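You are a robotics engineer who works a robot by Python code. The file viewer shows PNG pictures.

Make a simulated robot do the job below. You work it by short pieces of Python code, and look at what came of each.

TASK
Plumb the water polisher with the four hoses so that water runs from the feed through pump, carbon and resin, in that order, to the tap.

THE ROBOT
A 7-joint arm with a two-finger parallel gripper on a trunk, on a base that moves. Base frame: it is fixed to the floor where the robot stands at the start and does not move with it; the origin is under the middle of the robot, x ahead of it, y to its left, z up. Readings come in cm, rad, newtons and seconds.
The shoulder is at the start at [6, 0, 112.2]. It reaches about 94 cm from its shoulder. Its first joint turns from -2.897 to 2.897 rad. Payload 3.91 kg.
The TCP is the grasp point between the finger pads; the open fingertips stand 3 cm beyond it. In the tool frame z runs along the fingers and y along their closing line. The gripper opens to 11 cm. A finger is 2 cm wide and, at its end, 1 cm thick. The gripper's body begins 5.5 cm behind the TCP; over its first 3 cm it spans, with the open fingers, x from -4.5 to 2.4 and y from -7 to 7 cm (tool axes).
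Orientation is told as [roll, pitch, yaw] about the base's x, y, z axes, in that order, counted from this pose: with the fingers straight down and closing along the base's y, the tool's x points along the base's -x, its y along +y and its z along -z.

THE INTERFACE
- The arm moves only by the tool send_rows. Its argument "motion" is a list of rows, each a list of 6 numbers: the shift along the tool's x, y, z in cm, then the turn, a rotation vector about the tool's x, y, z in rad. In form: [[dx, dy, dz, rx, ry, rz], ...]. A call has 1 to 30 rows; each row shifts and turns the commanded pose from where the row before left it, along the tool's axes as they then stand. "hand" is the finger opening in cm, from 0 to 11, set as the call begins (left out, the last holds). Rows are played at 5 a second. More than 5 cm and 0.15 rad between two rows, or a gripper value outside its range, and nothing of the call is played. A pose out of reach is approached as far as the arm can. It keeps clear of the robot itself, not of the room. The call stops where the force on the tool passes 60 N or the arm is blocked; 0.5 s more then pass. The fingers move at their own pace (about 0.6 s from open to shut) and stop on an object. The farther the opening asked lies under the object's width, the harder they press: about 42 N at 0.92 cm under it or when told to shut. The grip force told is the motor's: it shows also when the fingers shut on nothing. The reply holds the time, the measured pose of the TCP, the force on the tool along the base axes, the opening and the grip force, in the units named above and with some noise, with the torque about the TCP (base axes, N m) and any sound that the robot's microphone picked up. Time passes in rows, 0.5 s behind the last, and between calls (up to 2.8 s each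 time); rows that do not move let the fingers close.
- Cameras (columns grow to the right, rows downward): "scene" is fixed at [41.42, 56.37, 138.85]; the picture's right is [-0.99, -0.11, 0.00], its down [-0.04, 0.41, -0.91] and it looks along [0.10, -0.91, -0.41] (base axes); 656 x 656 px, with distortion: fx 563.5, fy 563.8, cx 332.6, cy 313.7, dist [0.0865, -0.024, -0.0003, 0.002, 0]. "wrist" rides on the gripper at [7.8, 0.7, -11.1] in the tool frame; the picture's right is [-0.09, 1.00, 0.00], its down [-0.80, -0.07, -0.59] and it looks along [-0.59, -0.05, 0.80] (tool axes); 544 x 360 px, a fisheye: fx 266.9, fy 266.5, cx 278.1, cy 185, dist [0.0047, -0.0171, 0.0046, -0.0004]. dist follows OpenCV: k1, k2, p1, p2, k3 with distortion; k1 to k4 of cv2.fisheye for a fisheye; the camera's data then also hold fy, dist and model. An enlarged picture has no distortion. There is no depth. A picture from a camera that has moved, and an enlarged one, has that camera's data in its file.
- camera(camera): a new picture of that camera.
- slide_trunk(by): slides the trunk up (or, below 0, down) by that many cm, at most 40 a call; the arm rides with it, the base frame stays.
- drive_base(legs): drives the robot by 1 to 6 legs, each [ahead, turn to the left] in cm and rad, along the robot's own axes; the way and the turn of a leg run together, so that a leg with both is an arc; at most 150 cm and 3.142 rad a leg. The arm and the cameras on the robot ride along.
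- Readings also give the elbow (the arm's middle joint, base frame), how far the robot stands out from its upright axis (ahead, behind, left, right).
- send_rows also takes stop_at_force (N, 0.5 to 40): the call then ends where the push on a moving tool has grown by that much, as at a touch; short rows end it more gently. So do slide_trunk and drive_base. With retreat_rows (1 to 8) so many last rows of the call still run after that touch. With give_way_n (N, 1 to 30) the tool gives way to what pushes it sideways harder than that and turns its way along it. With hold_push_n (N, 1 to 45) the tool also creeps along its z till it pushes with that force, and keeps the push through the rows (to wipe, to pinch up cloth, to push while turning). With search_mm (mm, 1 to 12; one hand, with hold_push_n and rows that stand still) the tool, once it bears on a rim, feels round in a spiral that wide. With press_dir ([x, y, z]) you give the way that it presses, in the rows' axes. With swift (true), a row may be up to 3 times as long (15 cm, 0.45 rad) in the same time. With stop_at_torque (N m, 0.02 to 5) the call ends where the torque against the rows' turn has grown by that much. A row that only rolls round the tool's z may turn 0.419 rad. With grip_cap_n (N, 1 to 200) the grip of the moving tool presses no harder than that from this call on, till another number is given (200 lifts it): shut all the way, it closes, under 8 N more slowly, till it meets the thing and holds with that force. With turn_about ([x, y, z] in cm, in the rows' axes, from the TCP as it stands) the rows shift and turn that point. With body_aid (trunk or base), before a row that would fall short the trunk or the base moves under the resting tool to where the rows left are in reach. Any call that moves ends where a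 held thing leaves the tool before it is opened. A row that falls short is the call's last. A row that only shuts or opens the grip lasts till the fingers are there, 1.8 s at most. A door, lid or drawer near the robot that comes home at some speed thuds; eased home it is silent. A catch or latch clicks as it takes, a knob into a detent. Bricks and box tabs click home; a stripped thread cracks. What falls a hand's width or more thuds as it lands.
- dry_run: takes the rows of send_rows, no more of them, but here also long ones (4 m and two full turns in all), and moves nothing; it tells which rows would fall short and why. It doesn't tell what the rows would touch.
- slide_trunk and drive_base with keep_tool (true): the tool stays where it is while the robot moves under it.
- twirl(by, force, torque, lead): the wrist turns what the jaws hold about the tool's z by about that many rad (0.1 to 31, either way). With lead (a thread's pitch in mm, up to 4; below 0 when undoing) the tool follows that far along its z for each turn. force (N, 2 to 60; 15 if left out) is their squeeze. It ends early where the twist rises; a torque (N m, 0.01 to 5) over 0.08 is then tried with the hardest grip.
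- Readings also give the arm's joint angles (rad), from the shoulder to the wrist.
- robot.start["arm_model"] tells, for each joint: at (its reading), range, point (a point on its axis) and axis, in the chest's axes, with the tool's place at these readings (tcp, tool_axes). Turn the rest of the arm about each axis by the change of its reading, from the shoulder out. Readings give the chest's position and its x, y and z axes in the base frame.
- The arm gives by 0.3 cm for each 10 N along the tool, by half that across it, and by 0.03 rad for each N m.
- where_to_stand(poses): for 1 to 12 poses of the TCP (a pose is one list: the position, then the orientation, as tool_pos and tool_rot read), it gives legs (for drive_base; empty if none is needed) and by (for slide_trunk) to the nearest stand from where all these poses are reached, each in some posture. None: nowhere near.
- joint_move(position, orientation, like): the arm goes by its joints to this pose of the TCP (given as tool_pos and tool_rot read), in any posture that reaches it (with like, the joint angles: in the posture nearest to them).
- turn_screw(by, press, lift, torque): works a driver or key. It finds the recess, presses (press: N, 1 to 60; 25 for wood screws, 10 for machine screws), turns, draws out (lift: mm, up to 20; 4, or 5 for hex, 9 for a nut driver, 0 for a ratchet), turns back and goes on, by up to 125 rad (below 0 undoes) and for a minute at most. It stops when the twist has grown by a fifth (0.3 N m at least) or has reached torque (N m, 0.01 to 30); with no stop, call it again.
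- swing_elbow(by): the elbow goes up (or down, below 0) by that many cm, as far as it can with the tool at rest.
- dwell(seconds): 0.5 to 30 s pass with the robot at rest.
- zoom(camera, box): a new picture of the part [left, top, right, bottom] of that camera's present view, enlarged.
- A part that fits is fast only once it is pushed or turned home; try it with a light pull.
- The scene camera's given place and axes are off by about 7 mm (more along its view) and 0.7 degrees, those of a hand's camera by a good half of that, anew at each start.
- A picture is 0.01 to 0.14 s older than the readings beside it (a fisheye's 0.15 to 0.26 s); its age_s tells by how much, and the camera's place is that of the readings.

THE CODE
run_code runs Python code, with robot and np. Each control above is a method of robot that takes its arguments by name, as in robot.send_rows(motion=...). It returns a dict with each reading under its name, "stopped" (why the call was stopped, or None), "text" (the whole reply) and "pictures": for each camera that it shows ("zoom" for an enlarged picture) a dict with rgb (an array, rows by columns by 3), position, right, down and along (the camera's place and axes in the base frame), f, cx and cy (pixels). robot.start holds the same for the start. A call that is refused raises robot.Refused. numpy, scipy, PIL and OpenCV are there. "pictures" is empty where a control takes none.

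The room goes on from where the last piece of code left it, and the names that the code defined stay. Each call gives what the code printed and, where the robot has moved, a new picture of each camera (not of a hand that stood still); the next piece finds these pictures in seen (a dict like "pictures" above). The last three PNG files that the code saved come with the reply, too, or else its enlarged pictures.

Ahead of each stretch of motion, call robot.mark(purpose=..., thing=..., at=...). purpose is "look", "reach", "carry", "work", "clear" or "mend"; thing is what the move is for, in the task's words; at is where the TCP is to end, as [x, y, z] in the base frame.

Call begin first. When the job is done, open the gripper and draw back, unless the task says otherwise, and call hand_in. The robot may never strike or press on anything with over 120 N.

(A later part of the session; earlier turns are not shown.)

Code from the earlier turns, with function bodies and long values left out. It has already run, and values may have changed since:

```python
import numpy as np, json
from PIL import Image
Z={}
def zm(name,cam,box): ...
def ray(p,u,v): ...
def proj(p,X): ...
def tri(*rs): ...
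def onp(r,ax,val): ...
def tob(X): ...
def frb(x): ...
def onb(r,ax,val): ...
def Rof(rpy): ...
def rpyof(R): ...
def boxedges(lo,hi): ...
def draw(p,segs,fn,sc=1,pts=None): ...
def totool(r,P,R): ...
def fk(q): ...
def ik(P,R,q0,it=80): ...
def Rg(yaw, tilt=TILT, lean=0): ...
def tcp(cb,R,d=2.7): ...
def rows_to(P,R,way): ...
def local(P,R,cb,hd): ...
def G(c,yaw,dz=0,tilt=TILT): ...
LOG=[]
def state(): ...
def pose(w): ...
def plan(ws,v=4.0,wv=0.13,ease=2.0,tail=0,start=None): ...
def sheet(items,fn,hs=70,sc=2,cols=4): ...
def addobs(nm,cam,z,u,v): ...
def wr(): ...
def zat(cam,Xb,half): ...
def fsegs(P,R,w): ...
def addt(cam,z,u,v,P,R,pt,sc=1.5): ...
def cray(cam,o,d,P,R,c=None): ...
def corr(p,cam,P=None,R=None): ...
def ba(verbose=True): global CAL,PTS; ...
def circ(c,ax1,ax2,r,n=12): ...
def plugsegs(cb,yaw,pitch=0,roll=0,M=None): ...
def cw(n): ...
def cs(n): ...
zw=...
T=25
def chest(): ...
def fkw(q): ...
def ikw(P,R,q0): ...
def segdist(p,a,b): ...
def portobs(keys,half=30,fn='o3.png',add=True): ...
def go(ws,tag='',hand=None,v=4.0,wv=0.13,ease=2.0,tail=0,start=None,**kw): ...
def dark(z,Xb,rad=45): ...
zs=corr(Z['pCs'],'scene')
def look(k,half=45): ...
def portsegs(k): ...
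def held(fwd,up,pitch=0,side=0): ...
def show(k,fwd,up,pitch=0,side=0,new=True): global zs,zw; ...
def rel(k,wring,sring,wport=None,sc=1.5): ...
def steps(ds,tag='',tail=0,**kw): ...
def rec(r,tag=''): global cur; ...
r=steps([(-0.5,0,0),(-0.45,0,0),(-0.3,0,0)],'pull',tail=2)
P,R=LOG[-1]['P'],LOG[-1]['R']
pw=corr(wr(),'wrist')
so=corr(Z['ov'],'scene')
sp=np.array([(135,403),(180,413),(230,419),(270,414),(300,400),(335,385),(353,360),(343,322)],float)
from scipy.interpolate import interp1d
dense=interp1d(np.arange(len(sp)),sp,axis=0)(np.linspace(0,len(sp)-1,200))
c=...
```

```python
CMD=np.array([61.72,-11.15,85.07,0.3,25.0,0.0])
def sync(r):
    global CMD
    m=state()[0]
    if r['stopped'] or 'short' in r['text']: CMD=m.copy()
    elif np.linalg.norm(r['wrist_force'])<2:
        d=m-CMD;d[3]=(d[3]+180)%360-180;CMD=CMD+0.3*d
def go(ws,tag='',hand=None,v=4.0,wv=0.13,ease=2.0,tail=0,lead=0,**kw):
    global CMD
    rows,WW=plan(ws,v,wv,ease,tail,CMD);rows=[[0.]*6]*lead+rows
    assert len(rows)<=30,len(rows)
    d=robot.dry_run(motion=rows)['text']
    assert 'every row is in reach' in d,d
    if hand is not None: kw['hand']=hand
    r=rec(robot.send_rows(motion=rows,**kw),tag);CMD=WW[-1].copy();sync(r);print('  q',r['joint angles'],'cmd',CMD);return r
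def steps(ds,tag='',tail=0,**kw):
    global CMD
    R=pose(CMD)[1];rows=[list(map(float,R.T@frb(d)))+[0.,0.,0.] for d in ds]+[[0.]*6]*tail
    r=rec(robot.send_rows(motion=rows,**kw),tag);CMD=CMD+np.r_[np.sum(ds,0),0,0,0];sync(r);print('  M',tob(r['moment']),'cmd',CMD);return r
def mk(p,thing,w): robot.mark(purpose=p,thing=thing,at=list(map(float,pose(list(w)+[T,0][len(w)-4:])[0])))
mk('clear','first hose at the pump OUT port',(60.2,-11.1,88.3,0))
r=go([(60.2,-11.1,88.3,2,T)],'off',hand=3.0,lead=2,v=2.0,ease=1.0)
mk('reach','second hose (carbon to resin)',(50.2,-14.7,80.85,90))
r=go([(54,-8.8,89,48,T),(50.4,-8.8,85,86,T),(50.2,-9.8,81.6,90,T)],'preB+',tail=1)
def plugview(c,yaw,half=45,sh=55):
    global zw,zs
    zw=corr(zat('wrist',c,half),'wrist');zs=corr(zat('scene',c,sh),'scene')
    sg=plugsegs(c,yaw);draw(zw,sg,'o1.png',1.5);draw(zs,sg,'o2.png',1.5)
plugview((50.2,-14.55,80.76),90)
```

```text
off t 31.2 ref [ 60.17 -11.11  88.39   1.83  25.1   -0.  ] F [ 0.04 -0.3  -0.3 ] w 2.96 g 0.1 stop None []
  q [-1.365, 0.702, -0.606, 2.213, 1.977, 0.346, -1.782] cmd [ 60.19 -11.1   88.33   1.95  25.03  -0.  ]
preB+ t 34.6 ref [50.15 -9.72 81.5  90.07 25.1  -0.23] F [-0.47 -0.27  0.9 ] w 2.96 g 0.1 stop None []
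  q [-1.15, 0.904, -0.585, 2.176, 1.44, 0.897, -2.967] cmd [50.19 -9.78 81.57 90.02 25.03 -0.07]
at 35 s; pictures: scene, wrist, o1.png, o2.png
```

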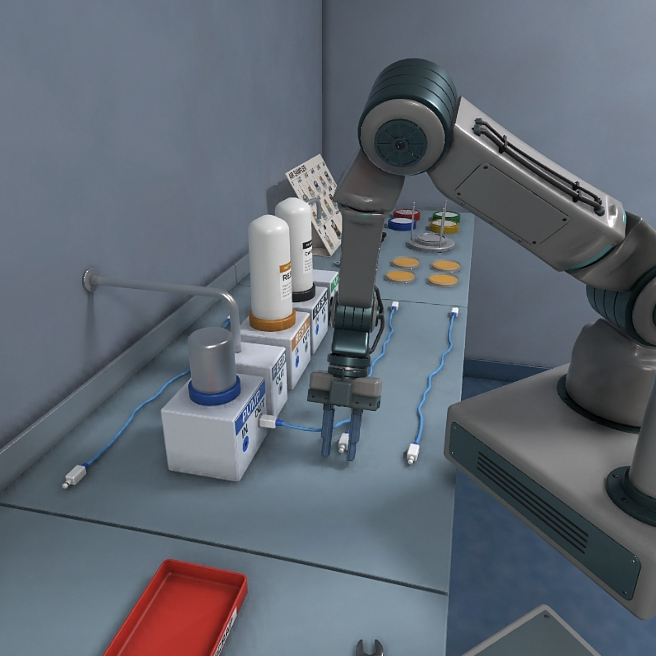

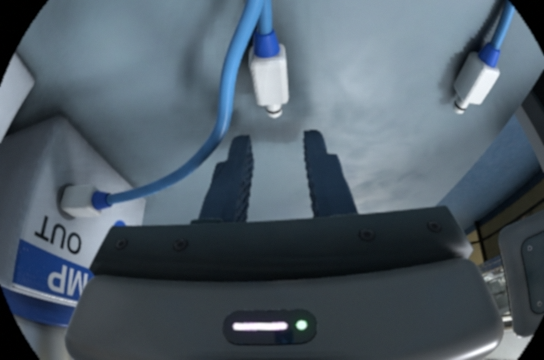

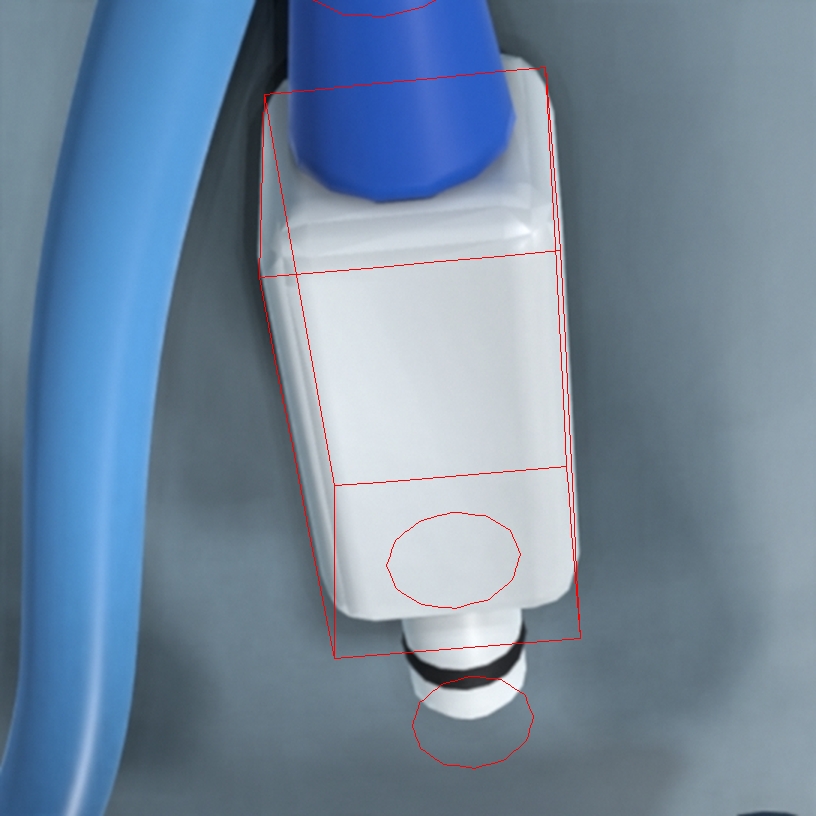

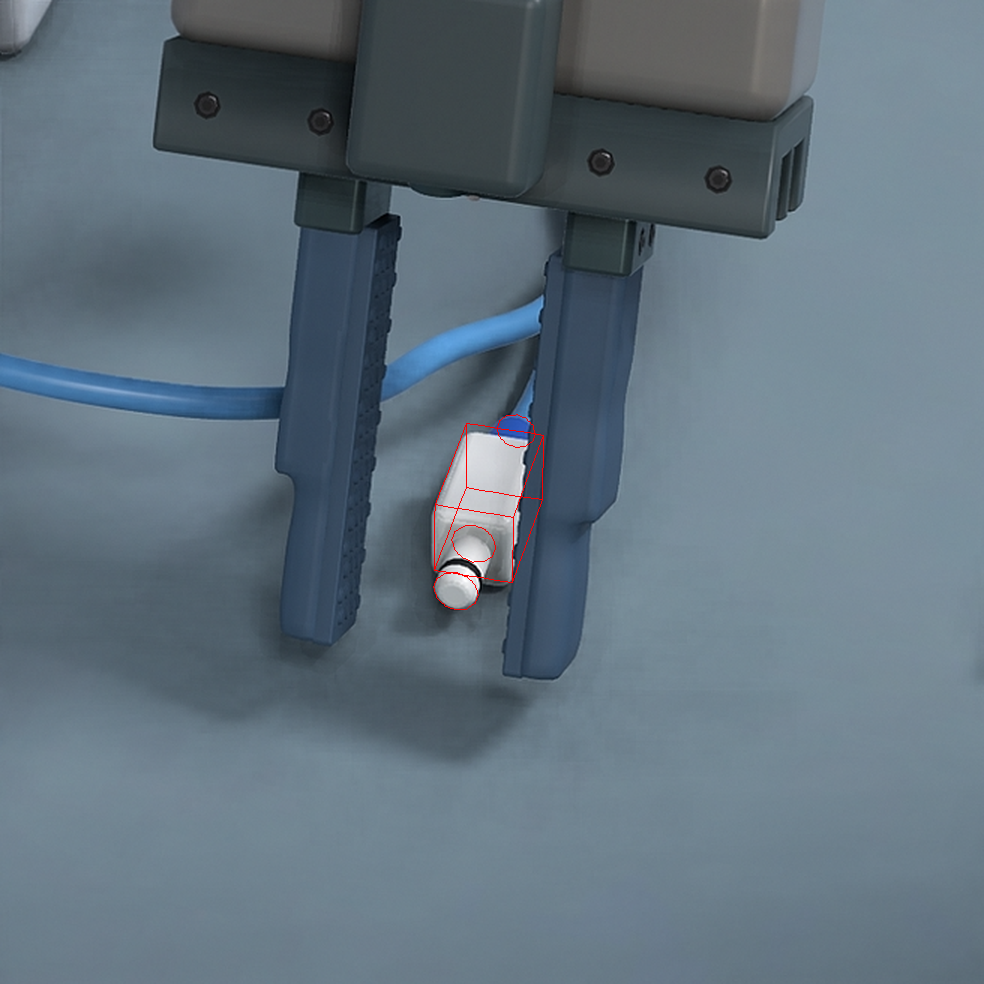

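```python
carry=[(45.5,-15.0,81.5,88,T),(45.8,-17,86.5,76,T),(53,-26,88,40,T),(59.2,-31.7,85.1,0.2,T)]
rows,_=plan([(50.2,-14.9,80.85,90,T)]+carry,start=CMD);print(len(rows),robot.dry_run(motion=rows)['text'])
r=go([(50.2,-13.0,81.0,90,T),(50.2,-14.9,80.87,90,T)],'onB+',v=1.5,ease=1,stop_at_force=6)
if not r['stopped']:
    r=rec(robot.send_rows(motion=[[0]*6],hand=0),'shut')
def heldview(fwd=0.28,up=-0.05,pitch=0,new=True):
    global zw,zs
    w0=state()[0]
    if new: zw=corr(zat('wrist',w0[:3],45),'wrist');zs=corr(zat('scene',w0[:3]+[0,0,1],55),'scene')
    c,M=held(fwd,up,pitch);sg=plugsegs(c,0,M=M);draw(zw,sg,'o1.png',1.5);draw(zs,sg,'o2.png',1.5)
heldview()
```

```text
17 every row is in reach
onB+ t 37.1 ref [ 50.13 -15.14  80.89  89.9   25.1   -0.29] F [-0.01  0.81 -0.6 ] w 2.96 g 0.1 stop None []
  q [-1.0, 0.92, -0.56, 2.138, 1.36, 0.895, -3.018] cmd [ 50.18 -14.97  80.88  89.97  25.03  -0.09]
shut t 37.6 ref [ 50.19 -14.97  80.94  89.95  24.98  -0.29] F [-0.8  -0.82  1.2 ] w 1.45 g 41.9 stop None ['mean force: [-0.14, -0.32, -0.23]']
at 38 s; pictures: scene, wrist, o1.png, o2.png
```

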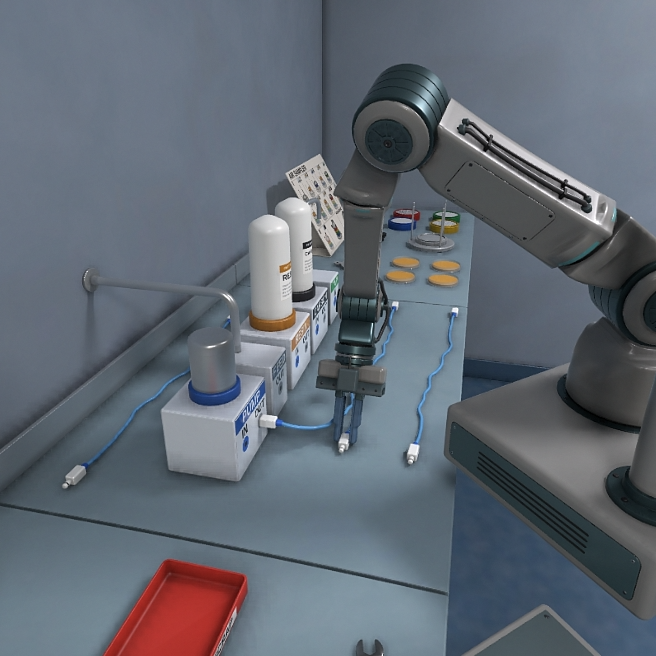

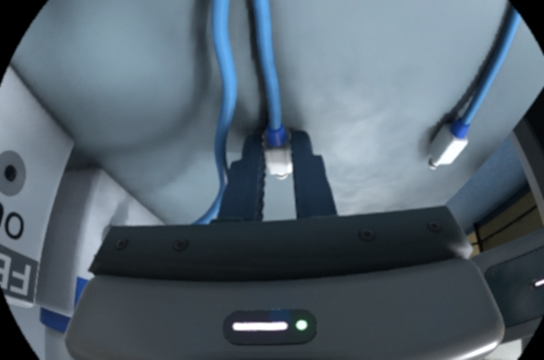

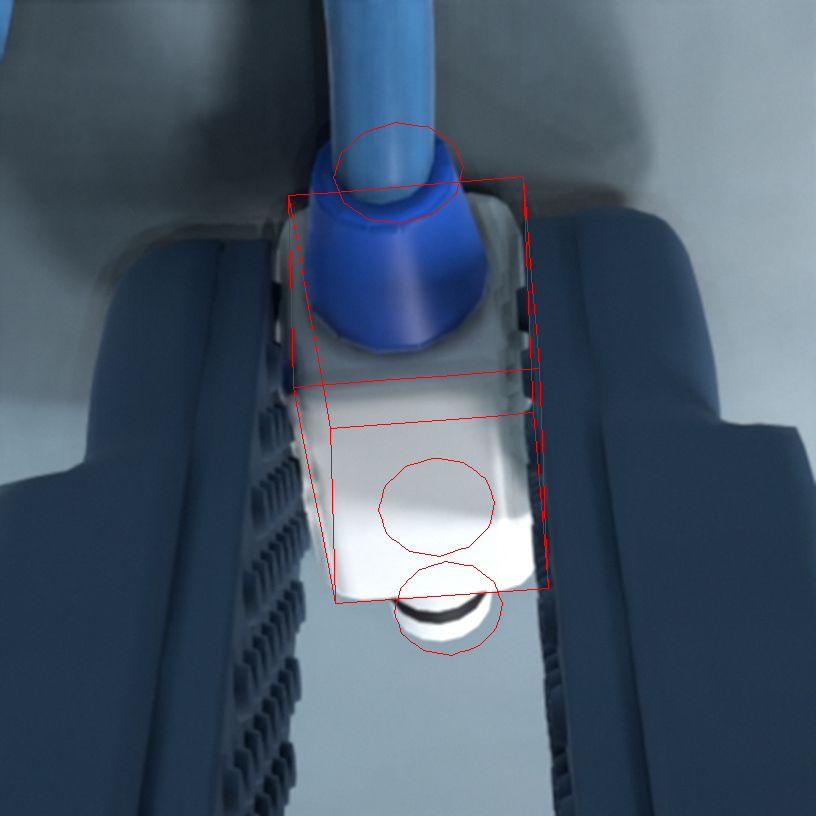

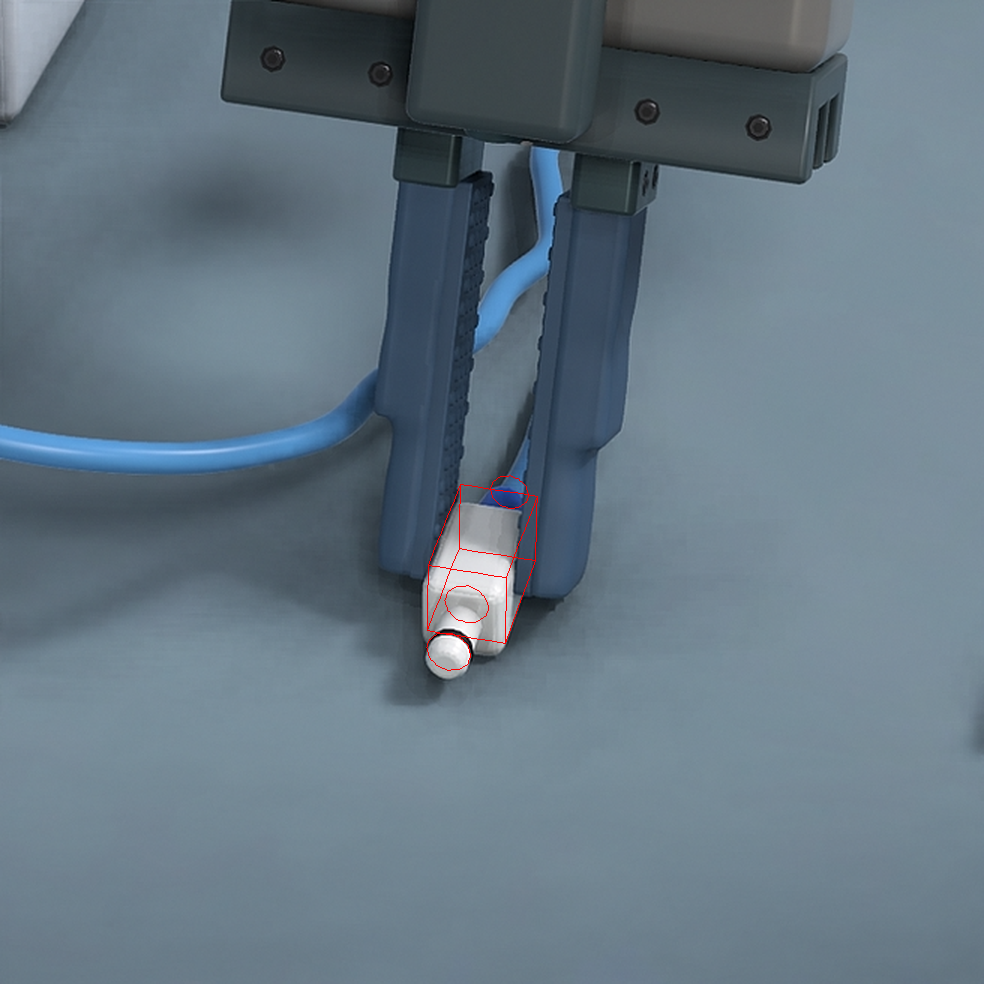

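```python
mk('carry','second hose to the resin IN port',(62.1,-31.65,85.08,0))
r=go([(46.3,-15.1,81.8,86,T),(46.3,-17.5,87,74,T),(53.5,-26.5,88,40,T),(59.2,-31.7,85.1,0.2,T)],'preRI',tail=1)
show('RI',0.3,-0.13)
```

```text
preRI t 41.0 ref [ 59.23 -31.64  85.08   0.23  25.15  -0.06] F [-0.68 -0.9  -0.5 ] w 1.45 g 42.0 stop None []
  q [-0.672, 0.761, -0.375, 2.112, 1.878, 0.421, -2.159] cmd [ 59.21 -31.68  85.09   0.21  25.05  -0.02]
nipple tip [ 62.28 -31.63  84.95] axis [1. 0. 0.] port [ 63.83 -31.61  84.96]
at 41 s; pictures: scene, wrist, o1.png, o2.png
```

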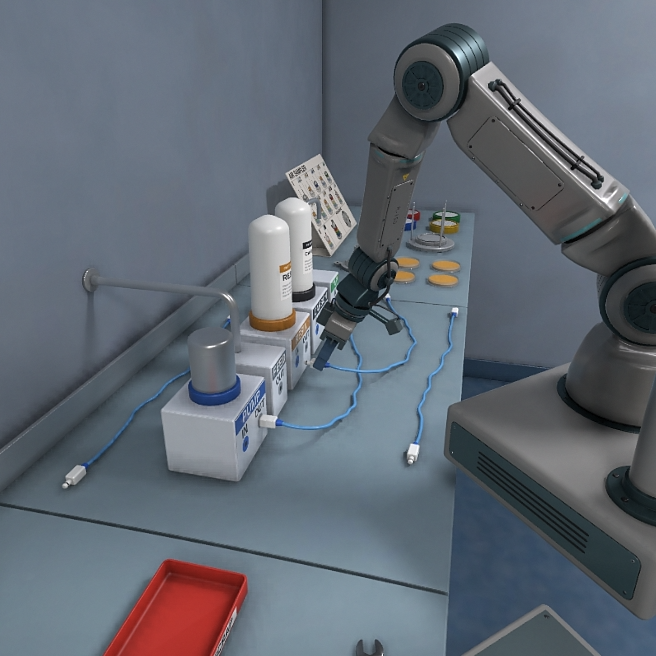

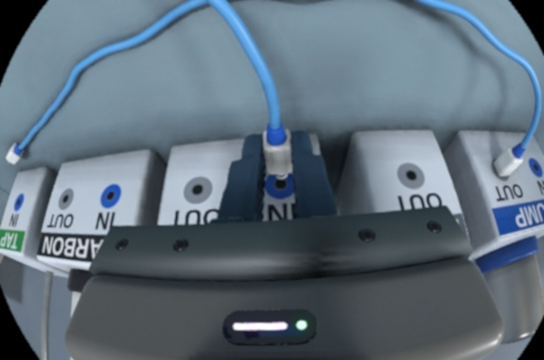

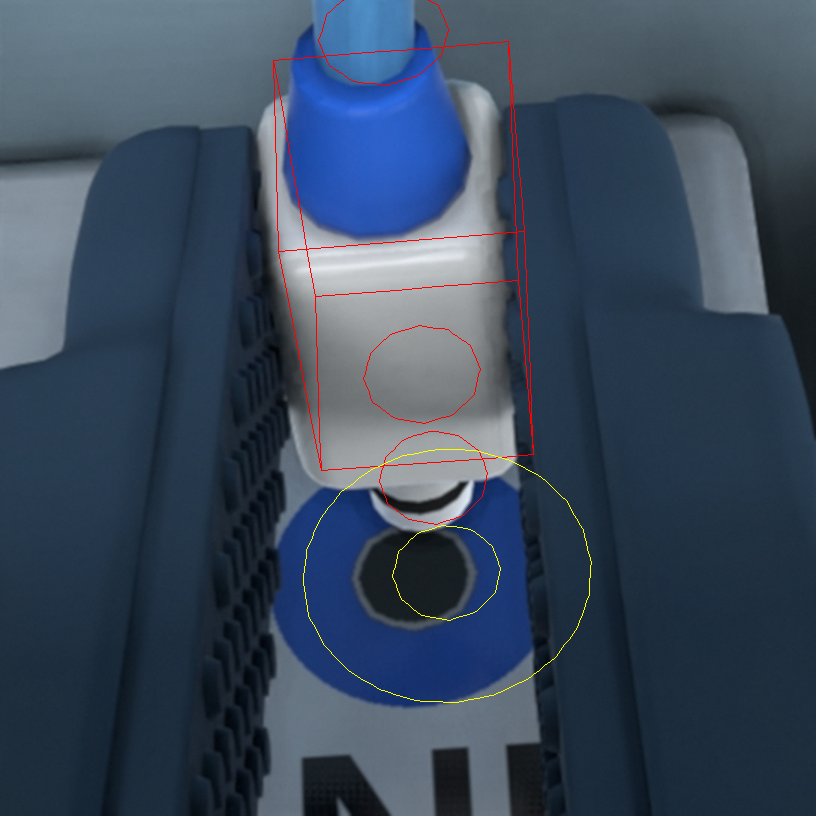

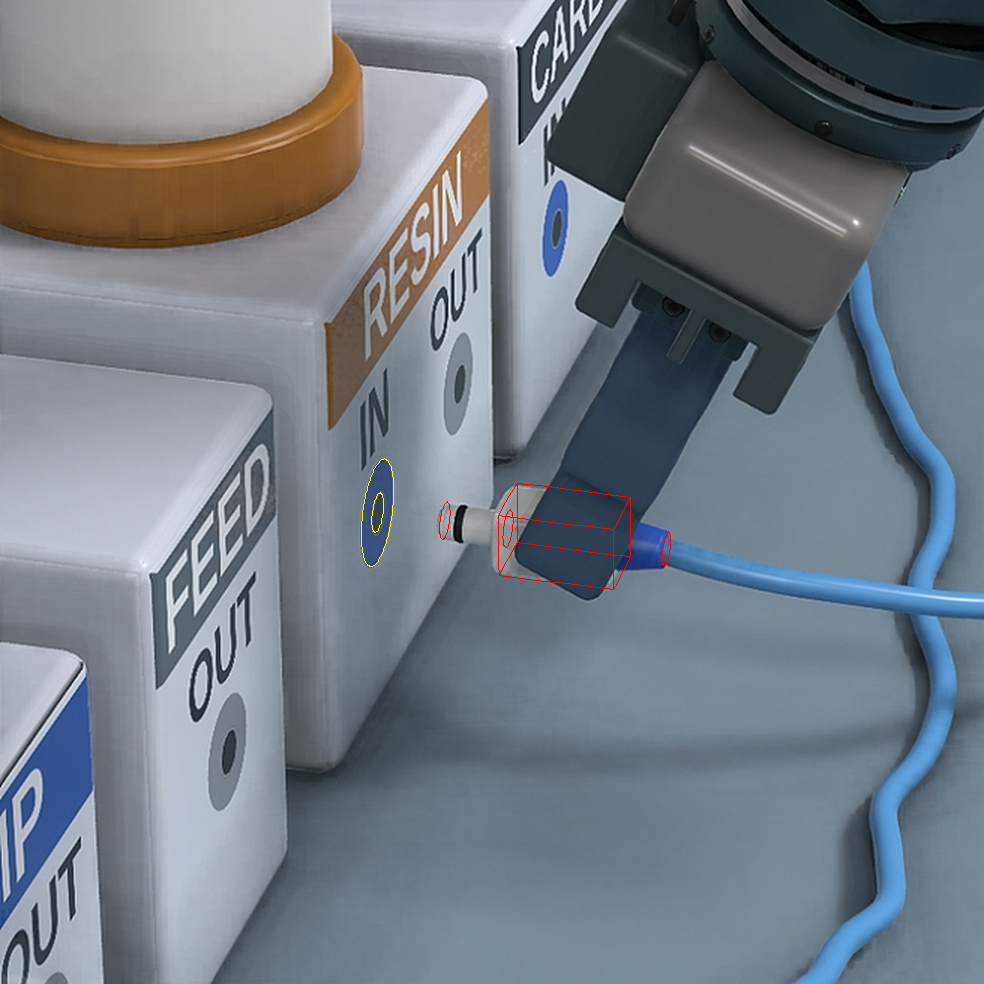

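```python
Xp,Xr=rel('RI',(423,506),(460,523),wport=(414,576))
def rel2(k,wring,wport,gap,sc=1.5):
    f=lambda p:((p[0]+.5)/sc-.5,(p[1]+.5)/sc-.5)
    Xp=onb(ray(zw,*f(wport)),0,PTS[k][0]);Xr=onb(ray(zw,*f(wring)),0,PTS[k][0]-gap)-[0,0,0.43]
    print('wrist only: port-ring',Xp-Xr,'port',Xp);return Xp-Xr
rel2('RI',(423,506),(414,576),1.93)
print('scene: ring',onb(ray(zs,460/1.5,523/1.5),1,PTS['RI'][1]+0.15),'port',onb(ray(zs,377/1.5,513/1.5),1,PTS['RI'][1]))
```

```text
port px 413.75 575.75 port [ 63.93 -31.86  84.86] [0.05, 0.05] ring [ 61.97 -31.71  84.93] [0.02, 0.02] port-ring [ 1.96 -0.16 -0.07] ring-ref [ 2.74 -0.07 -0.14]
wrist only: port-ring [ 1.93 -0.17 -0.03] port [ 63.83 -31.88  84.97]
scene: ring [ 61.88 -31.46  85.05] port [ 63.84 -31.61  84.95]
at 41 s; pictures: none, as the robot has not moved
```

```python
def insert(k,thing,db,dz,gap=1.45):
    mk('work',thing,(CMD[0]+gap+1.45,CMD[1]+db,CMD[2]+dz,0))
    g=gap-0.35
    r=steps([(g*0.5,db*0.7,dz*0.7),(g*0.5,db*0.3,dz*0.3)]+[(0.35,0,0)]*4+[(0.25,0,0)]*5,'push '+k,stop_at_force=22)
    if 'snap' in r['text'] or 'click' in r['text']:
        F=-tob(r['wrist_force'])[0];back=(F+5.5)*0.052
        r=steps([(-back*0.4,0,0),(-back*0.35,0,0),(-back*0.25,0,0)],'pull '+k,tail=2)
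        return True
    return False
ok=insert('RI','second hose into the resin IN port',-0.13,-0.04)
show('RI',0.3,-0.13)
Z['ov']=robot.zoom(camera='scene',box=[270,260,470,460])['pictures']['zoom'];Image.fromarray(Z['ov']['rgb']).save('o3.png')
```

```text
push RI t 44.1 ref [ 61.98 -31.73  85.1    0.17  24.64   0.23] F [-4.46  0.9   0.8 ] w 1.45 g 42.2 stop stopped in row 11: the force on the tool changed by as much as was asked; the commanded pose now lies on the row's line, as far along as the tool got ['heard: snap']
  M [0.07 0.08 0.01] cmd [ 61.98 -31.73  85.1    0.17  24.64   0.23]
pull RI t 45.2 ref [ 61.98 -31.73  85.07   0.23  25.04   0.29] F [ 5.08  1.21 -1.5 ] w 1.45 g 42.1 stop None ['mean force: [4.79, 0.2, -0.31]']
  M [ 0.03 -0.1   0.03] cmd [ 61.46 -31.73  85.1    0.17  24.64   0.23]
nipple tip [ 65.03 -31.71  84.95] axis [1.   0.01 0.  ] port [ 63.83 -31.61  84.96]
at 45 s; pictures: scene, wrist, o1.png, o2.png, o3.png
```

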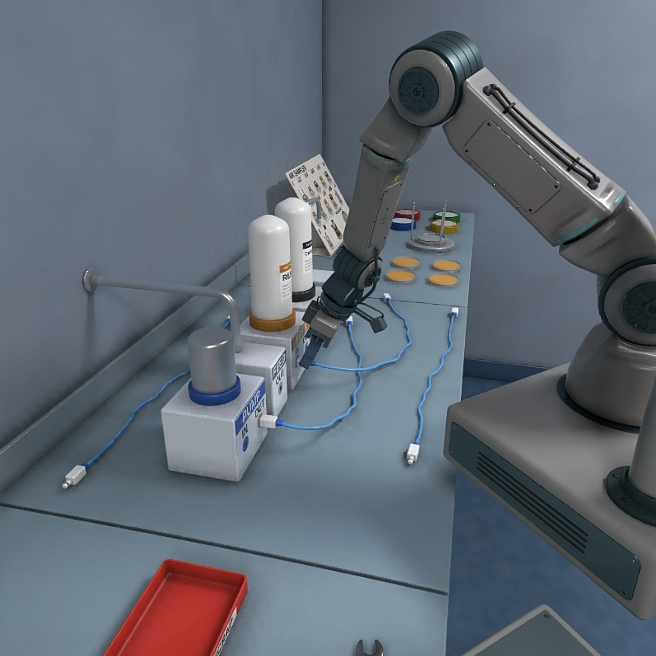

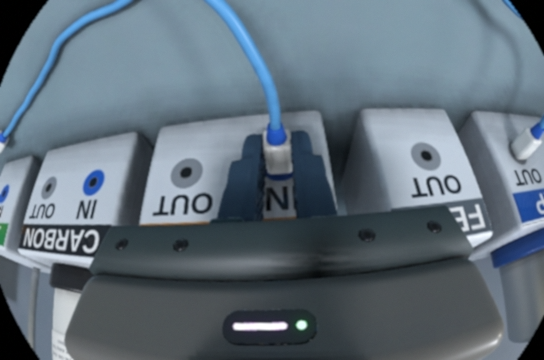

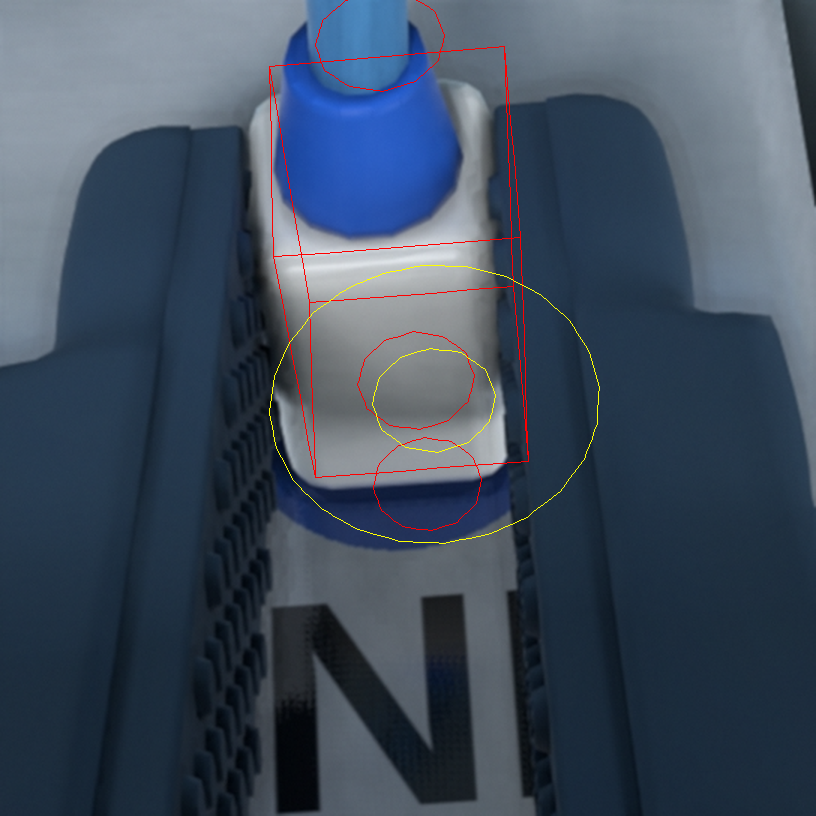

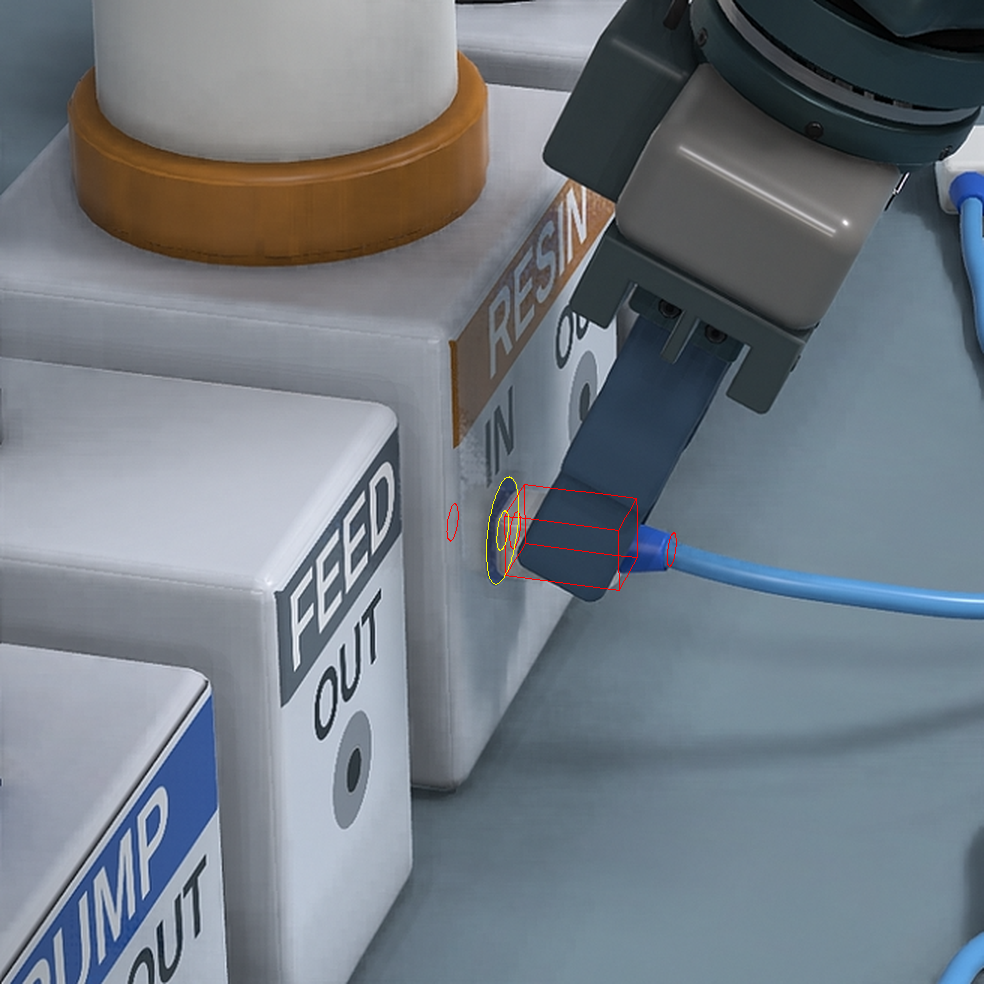

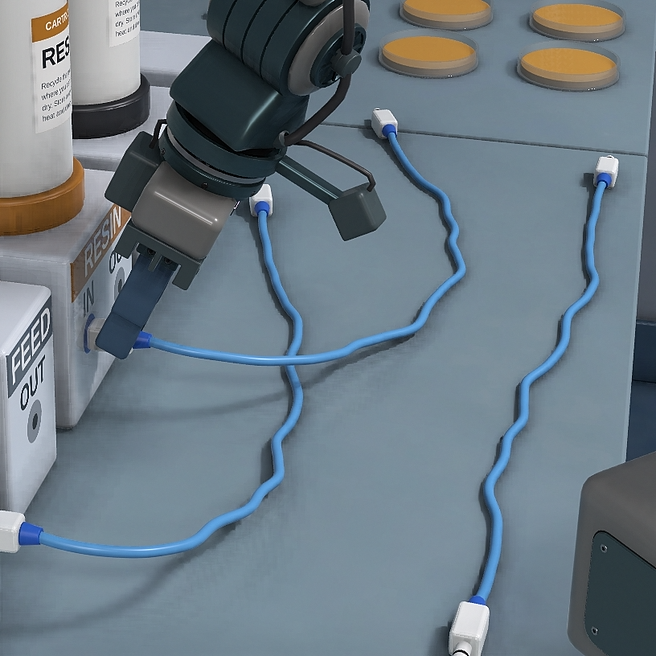

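```python
Z['m1']=corr(robot.zoom(camera='scene',box=[315,260,425,370])['pictures']['zoom'],'scene')
Z['m2']=corr(robot.zoom(camera='wrist',box=[0,100,80,180])['pictures']['zoom'],'wrist')
so=corr(Z['ov'],'scene')
for nm,pts in {'C-':[(262,209),(261,196),(265,235),(277,280),(296,320)],'B-':[(391,131),(383,121),(378,112),(410,168),(445,200)]}.items():
    print(nm,[onb(ray(so,*p),2,80.76 if i<3 else 80.3) for i,p in enumerate(pts)])
```

```text
C- [array([ 59.45, -60.03,  80.76]), array([ 60.02, -62.25,  80.76]), array([ 58.29, -55.8 ,  80.76]), array([ 56.16, -50.01,  80.3 ]), array([ 53.73, -44.7 ,  80.3 ])]
B- [array([ 52.5 , -77.23,  80.76]), array([ 53.47, -79.17,  80.76]), array([ 54.19, -81.01,  80.76]), array([ 50.04, -71.26,  80.3 ]), array([ 46.6 , -66.01,  80.3 ])]
at 45 s; pictures: 133_zoom.png, 134_zoom.png
```

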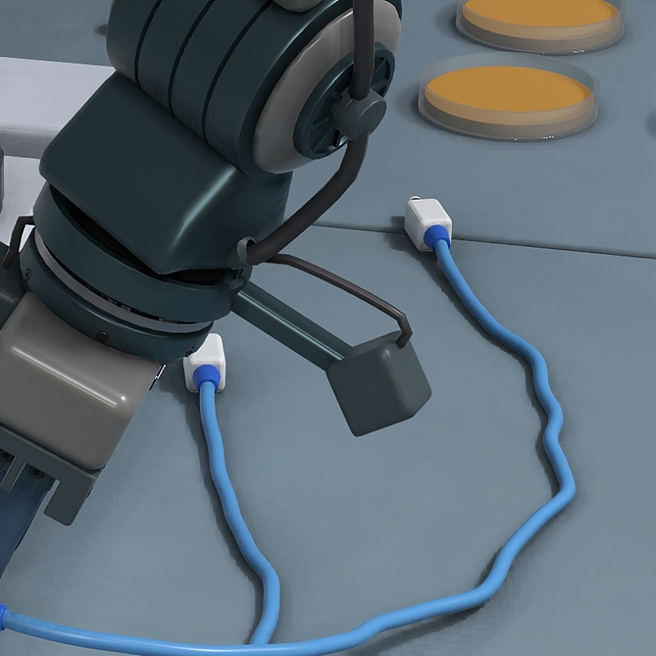

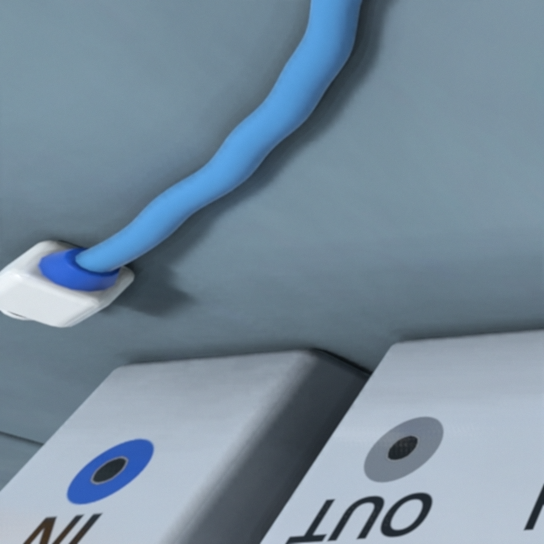

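```python
CMD=np.array([61.68,-31.73,85.08,0.2,25.0,0.1])
mk('clear','second hose at the resin IN port',(60.2,-31.8,88.3,0))
r=go([(60.2,-31.8,88.3,-1,T)],'off',hand=3.2,lead=2,v=2.0,ease=1.0)
mk('reach','first hose (pump to carbon), free plug',(58.8,-62.4,80.85,-60))
r=go([(56.5,-46,90,-28,T),(57.2,-59.5,87,-56,T),(58.3,-61.8,84,-60,T)],'preC-',hand=5.8,tail=1)
plugview((60.0,-62.2,80.76),-75)
```

```text
off t 47.7 ref [ 60.14 -31.87  88.26  -0.8   24.98  -0.17] F [-0.25  0.37  0.6 ] w 3.19 g 0.1 stop None []
  q [-0.656, 0.682, -0.351, 2.093, 1.663, 0.361, -1.936] cmd [ 60.18 -31.82  88.29  -0.94  24.99  -0.05]
preC- t 50.5 ref [ 58.14 -61.87  84.12 -59.82  24.98  -0.11] F [ 0.46 -0.44  0.1 ] w 5.77 g 0.1 stop None []
  q [-0.52, 1.143, -0.764, 1.518, 1.239, 0.483, -0.555] cmd [ 58.25 -61.82  84.04 -59.94  24.99  -0.03]
at 51 s; pictures: scene, wrist, o1.png, o2.png
```

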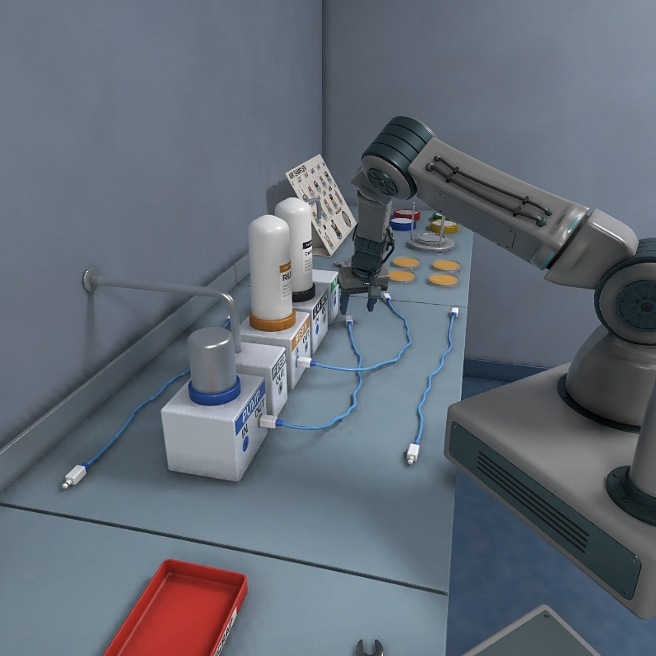

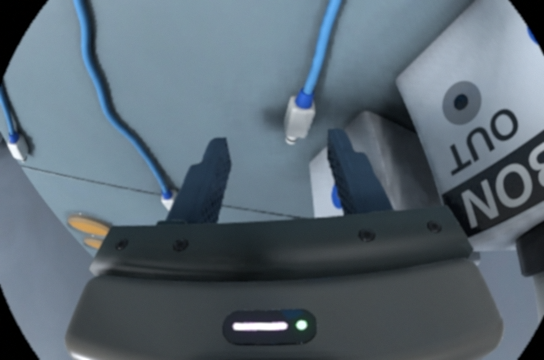

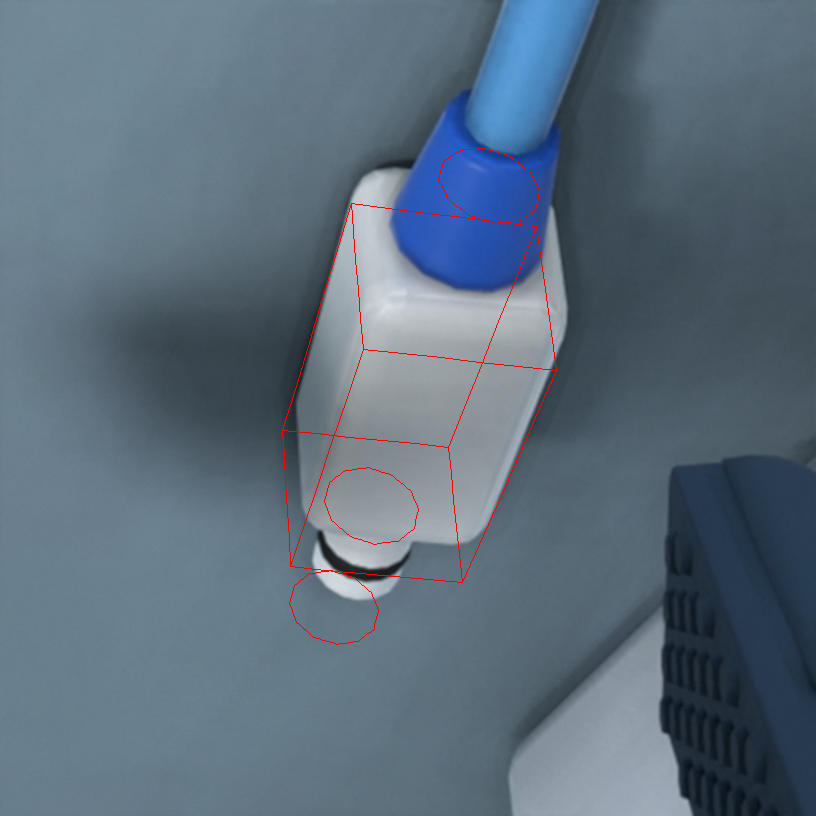

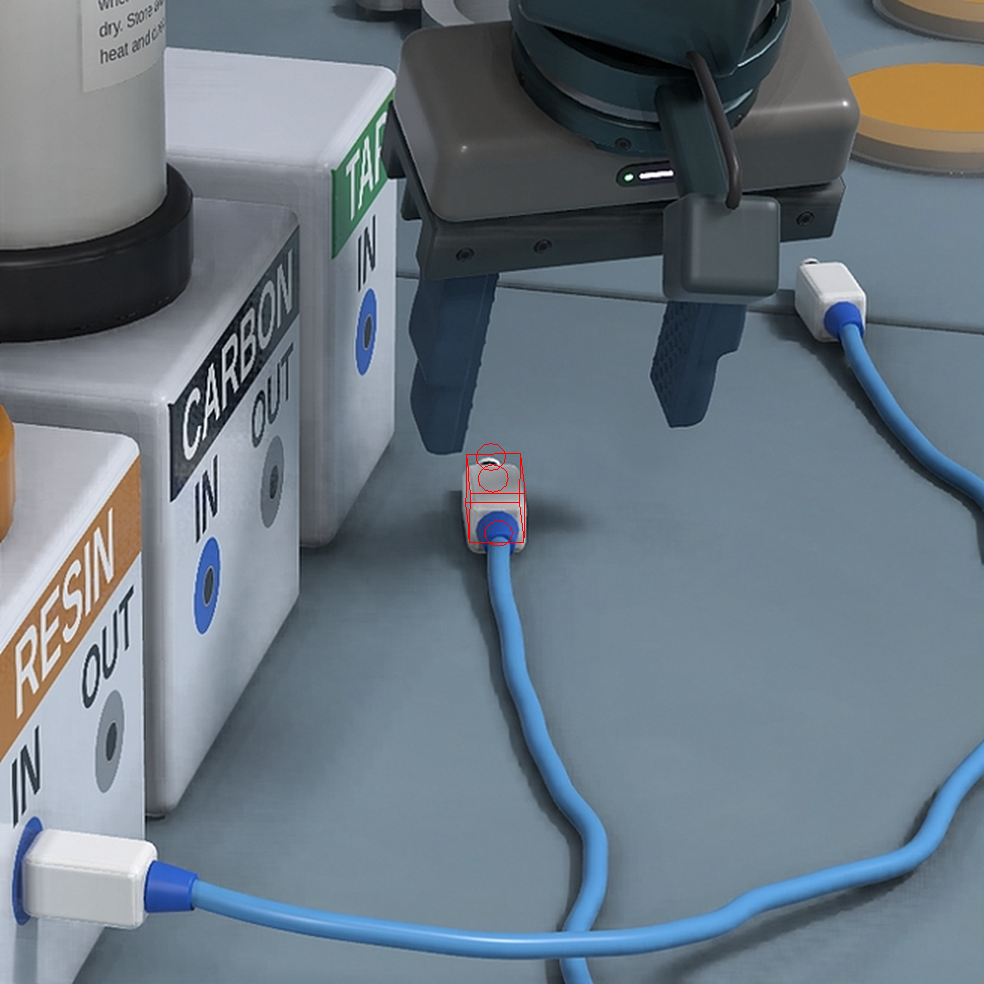

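```python
def plugpose(ring,col,z=None,sc=1.5):
    z=z or zw;f=lambda p:((p[0]+.5)/sc-.5,(p[1]+.5)/sc-.5)
    a=onb(ray(z,*f(ring)),2,80.76+0.43);b=onb(ray(z,*f(col)),2,80.76);d=(a-b)[:2]
    c=(a+b)/2;c[2]=80.76;yaw=np.degrees(np.arctan2(d[1],d[0]));print('plug',c,'yaw',yaw,'len',np.linalg.norm(d));return c,yaw
def grasp(c,gyaw,off=0,back=0.3,tag='',v=1.5,z=80.87):
    f=np.array([np.cos(np.radians(gyaw)),np.sin(np.radians(gyaw)),0]);y=np.array([-f[1],f[0],0])
    p=c-off*y-back*f;print('ref',p)
    r=go([(p[0],p[1],z,gyaw,T,0)],'down '+tag,v=v,ease=1.5,stop_at_force=6)
    if not r['stopped']:
        r=rec(robot.send_rows(motion=[[0]*6],hand=0),'shut')
    heldview(0.3,-0.11)
c,yaw=plugpose((364,574),(513,123))
grasp(c,-60,off=1.1,tag='C-')
```

```text
plug [ 59.85 -61.63  80.76] yaw -75.0182977178297 len 4.572269768876133
ref [ 58.75 -61.92  80.76]
down C- t 52.4 ref [ 58.71 -61.94  80.84 -59.7   25.04  -0.29] F [0.4  0.05 0.7 ] w 5.77 g 0.0 stop None []
  q [-0.492, 1.199, -0.719, 1.475, 1.262, 0.445, -0.564] cmd [ 58.74 -61.93  80.86 -59.91  25.01  -0.09]
shut t 53.4 ref [ 58.8  -61.87  80.98 -59.76  25.15  -0.29] F [-0.5  -0.07 -0.3 ] w 1.44 g 37.8 stop None ['mean force: [-0.18, 0.29, 0.2]']
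at 53 s; pictures: scene, wrist, o1.png, o2.png
```

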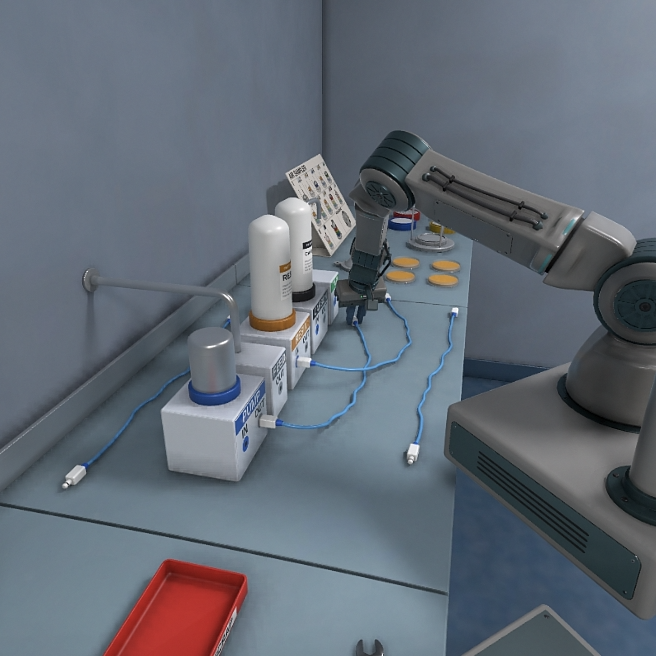

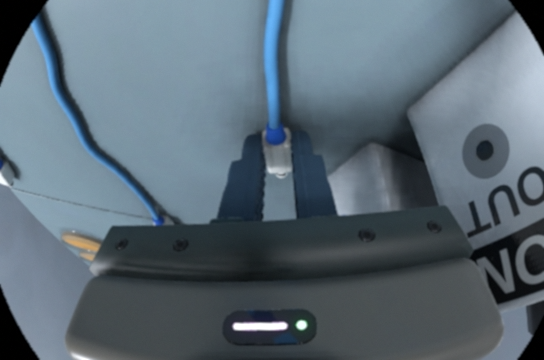

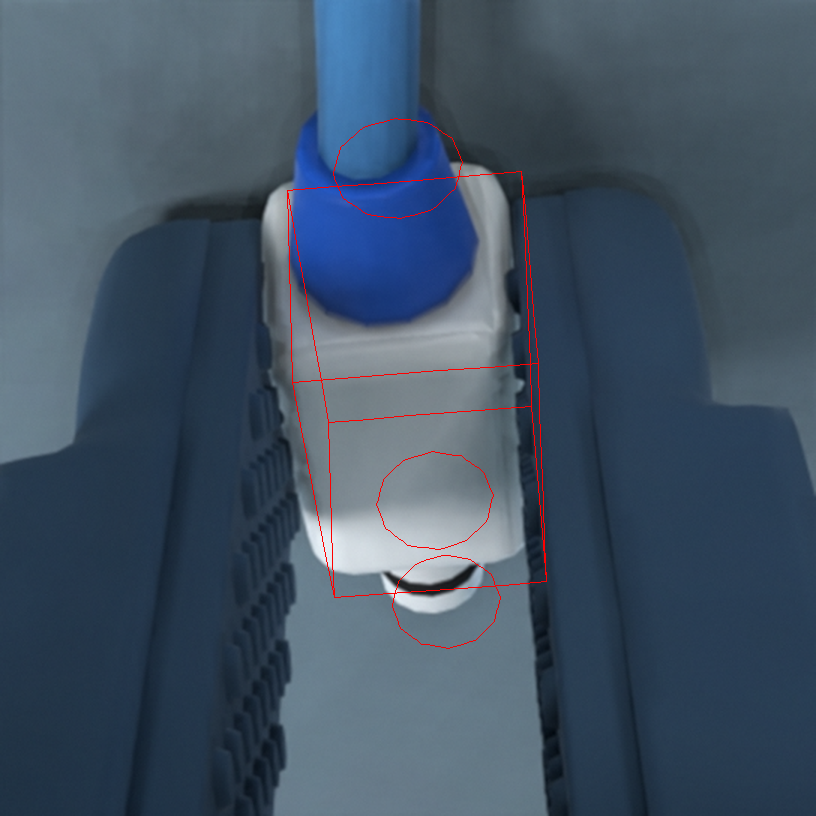

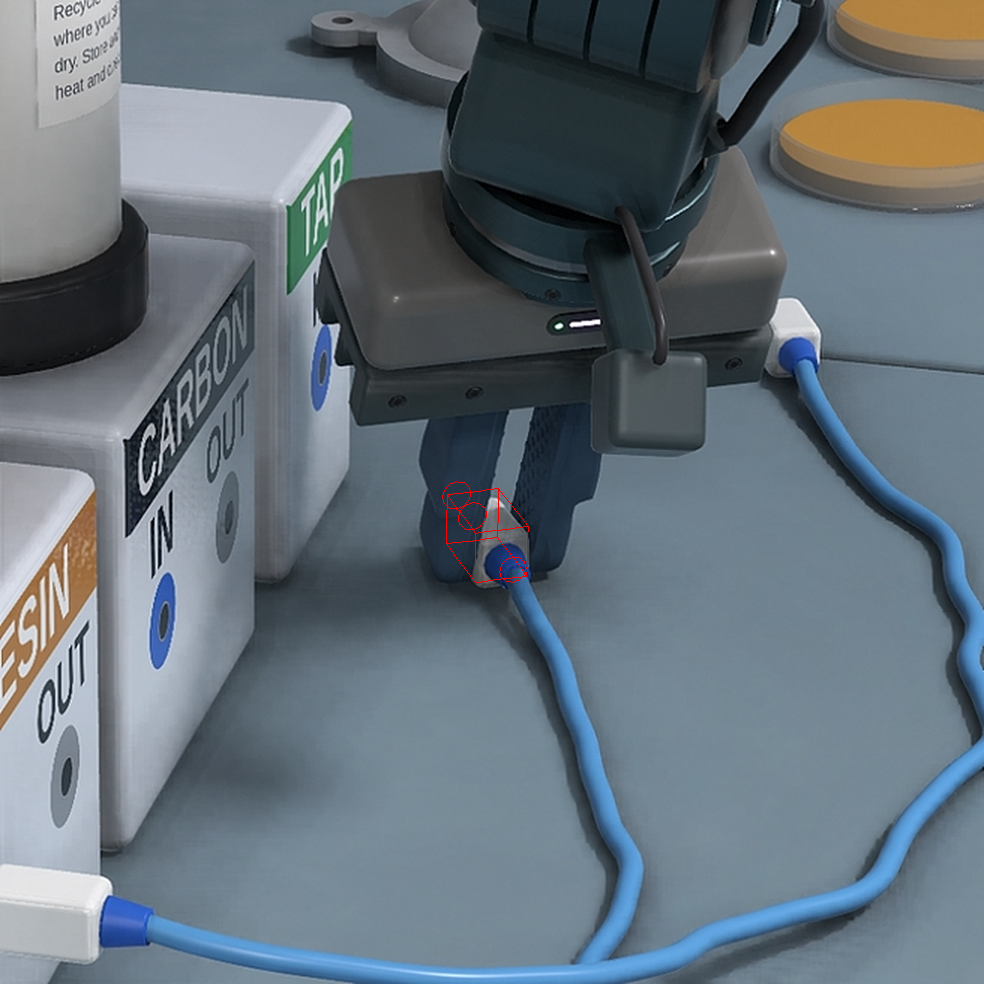

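```python
mk('carry','first hose to the carbon IN port',(62.1,-46.7,85.08,0))
r=go([(57.8,-60.3,84,-50,T),(57.3,-52,85.8,-18,T),(59.3,-46.7,85.08,0.2,T)],'preCI',tail=1,v=3.5)
show('CI',0.25,-0.13)
```

```text
preCI t 56.1 ref [ 59.34 -46.76  84.97   0.12  25.1    0.06] F [-0.11  0.09 -0.9 ] w 1.44 g 37.8 stop None []
  q [-0.353, 0.866, -0.354, 1.817, 1.4, 0.525, -1.892] cmd [ 59.31 -46.72  85.05   0.17  25.03   0.02]
nipple tip [ 62.34 -46.75  84.85] axis [1. 0. 0.] port [ 63.87 -46.55  84.96]
at 56 s; pictures: scene, wrist, o1.png, o2.png
```

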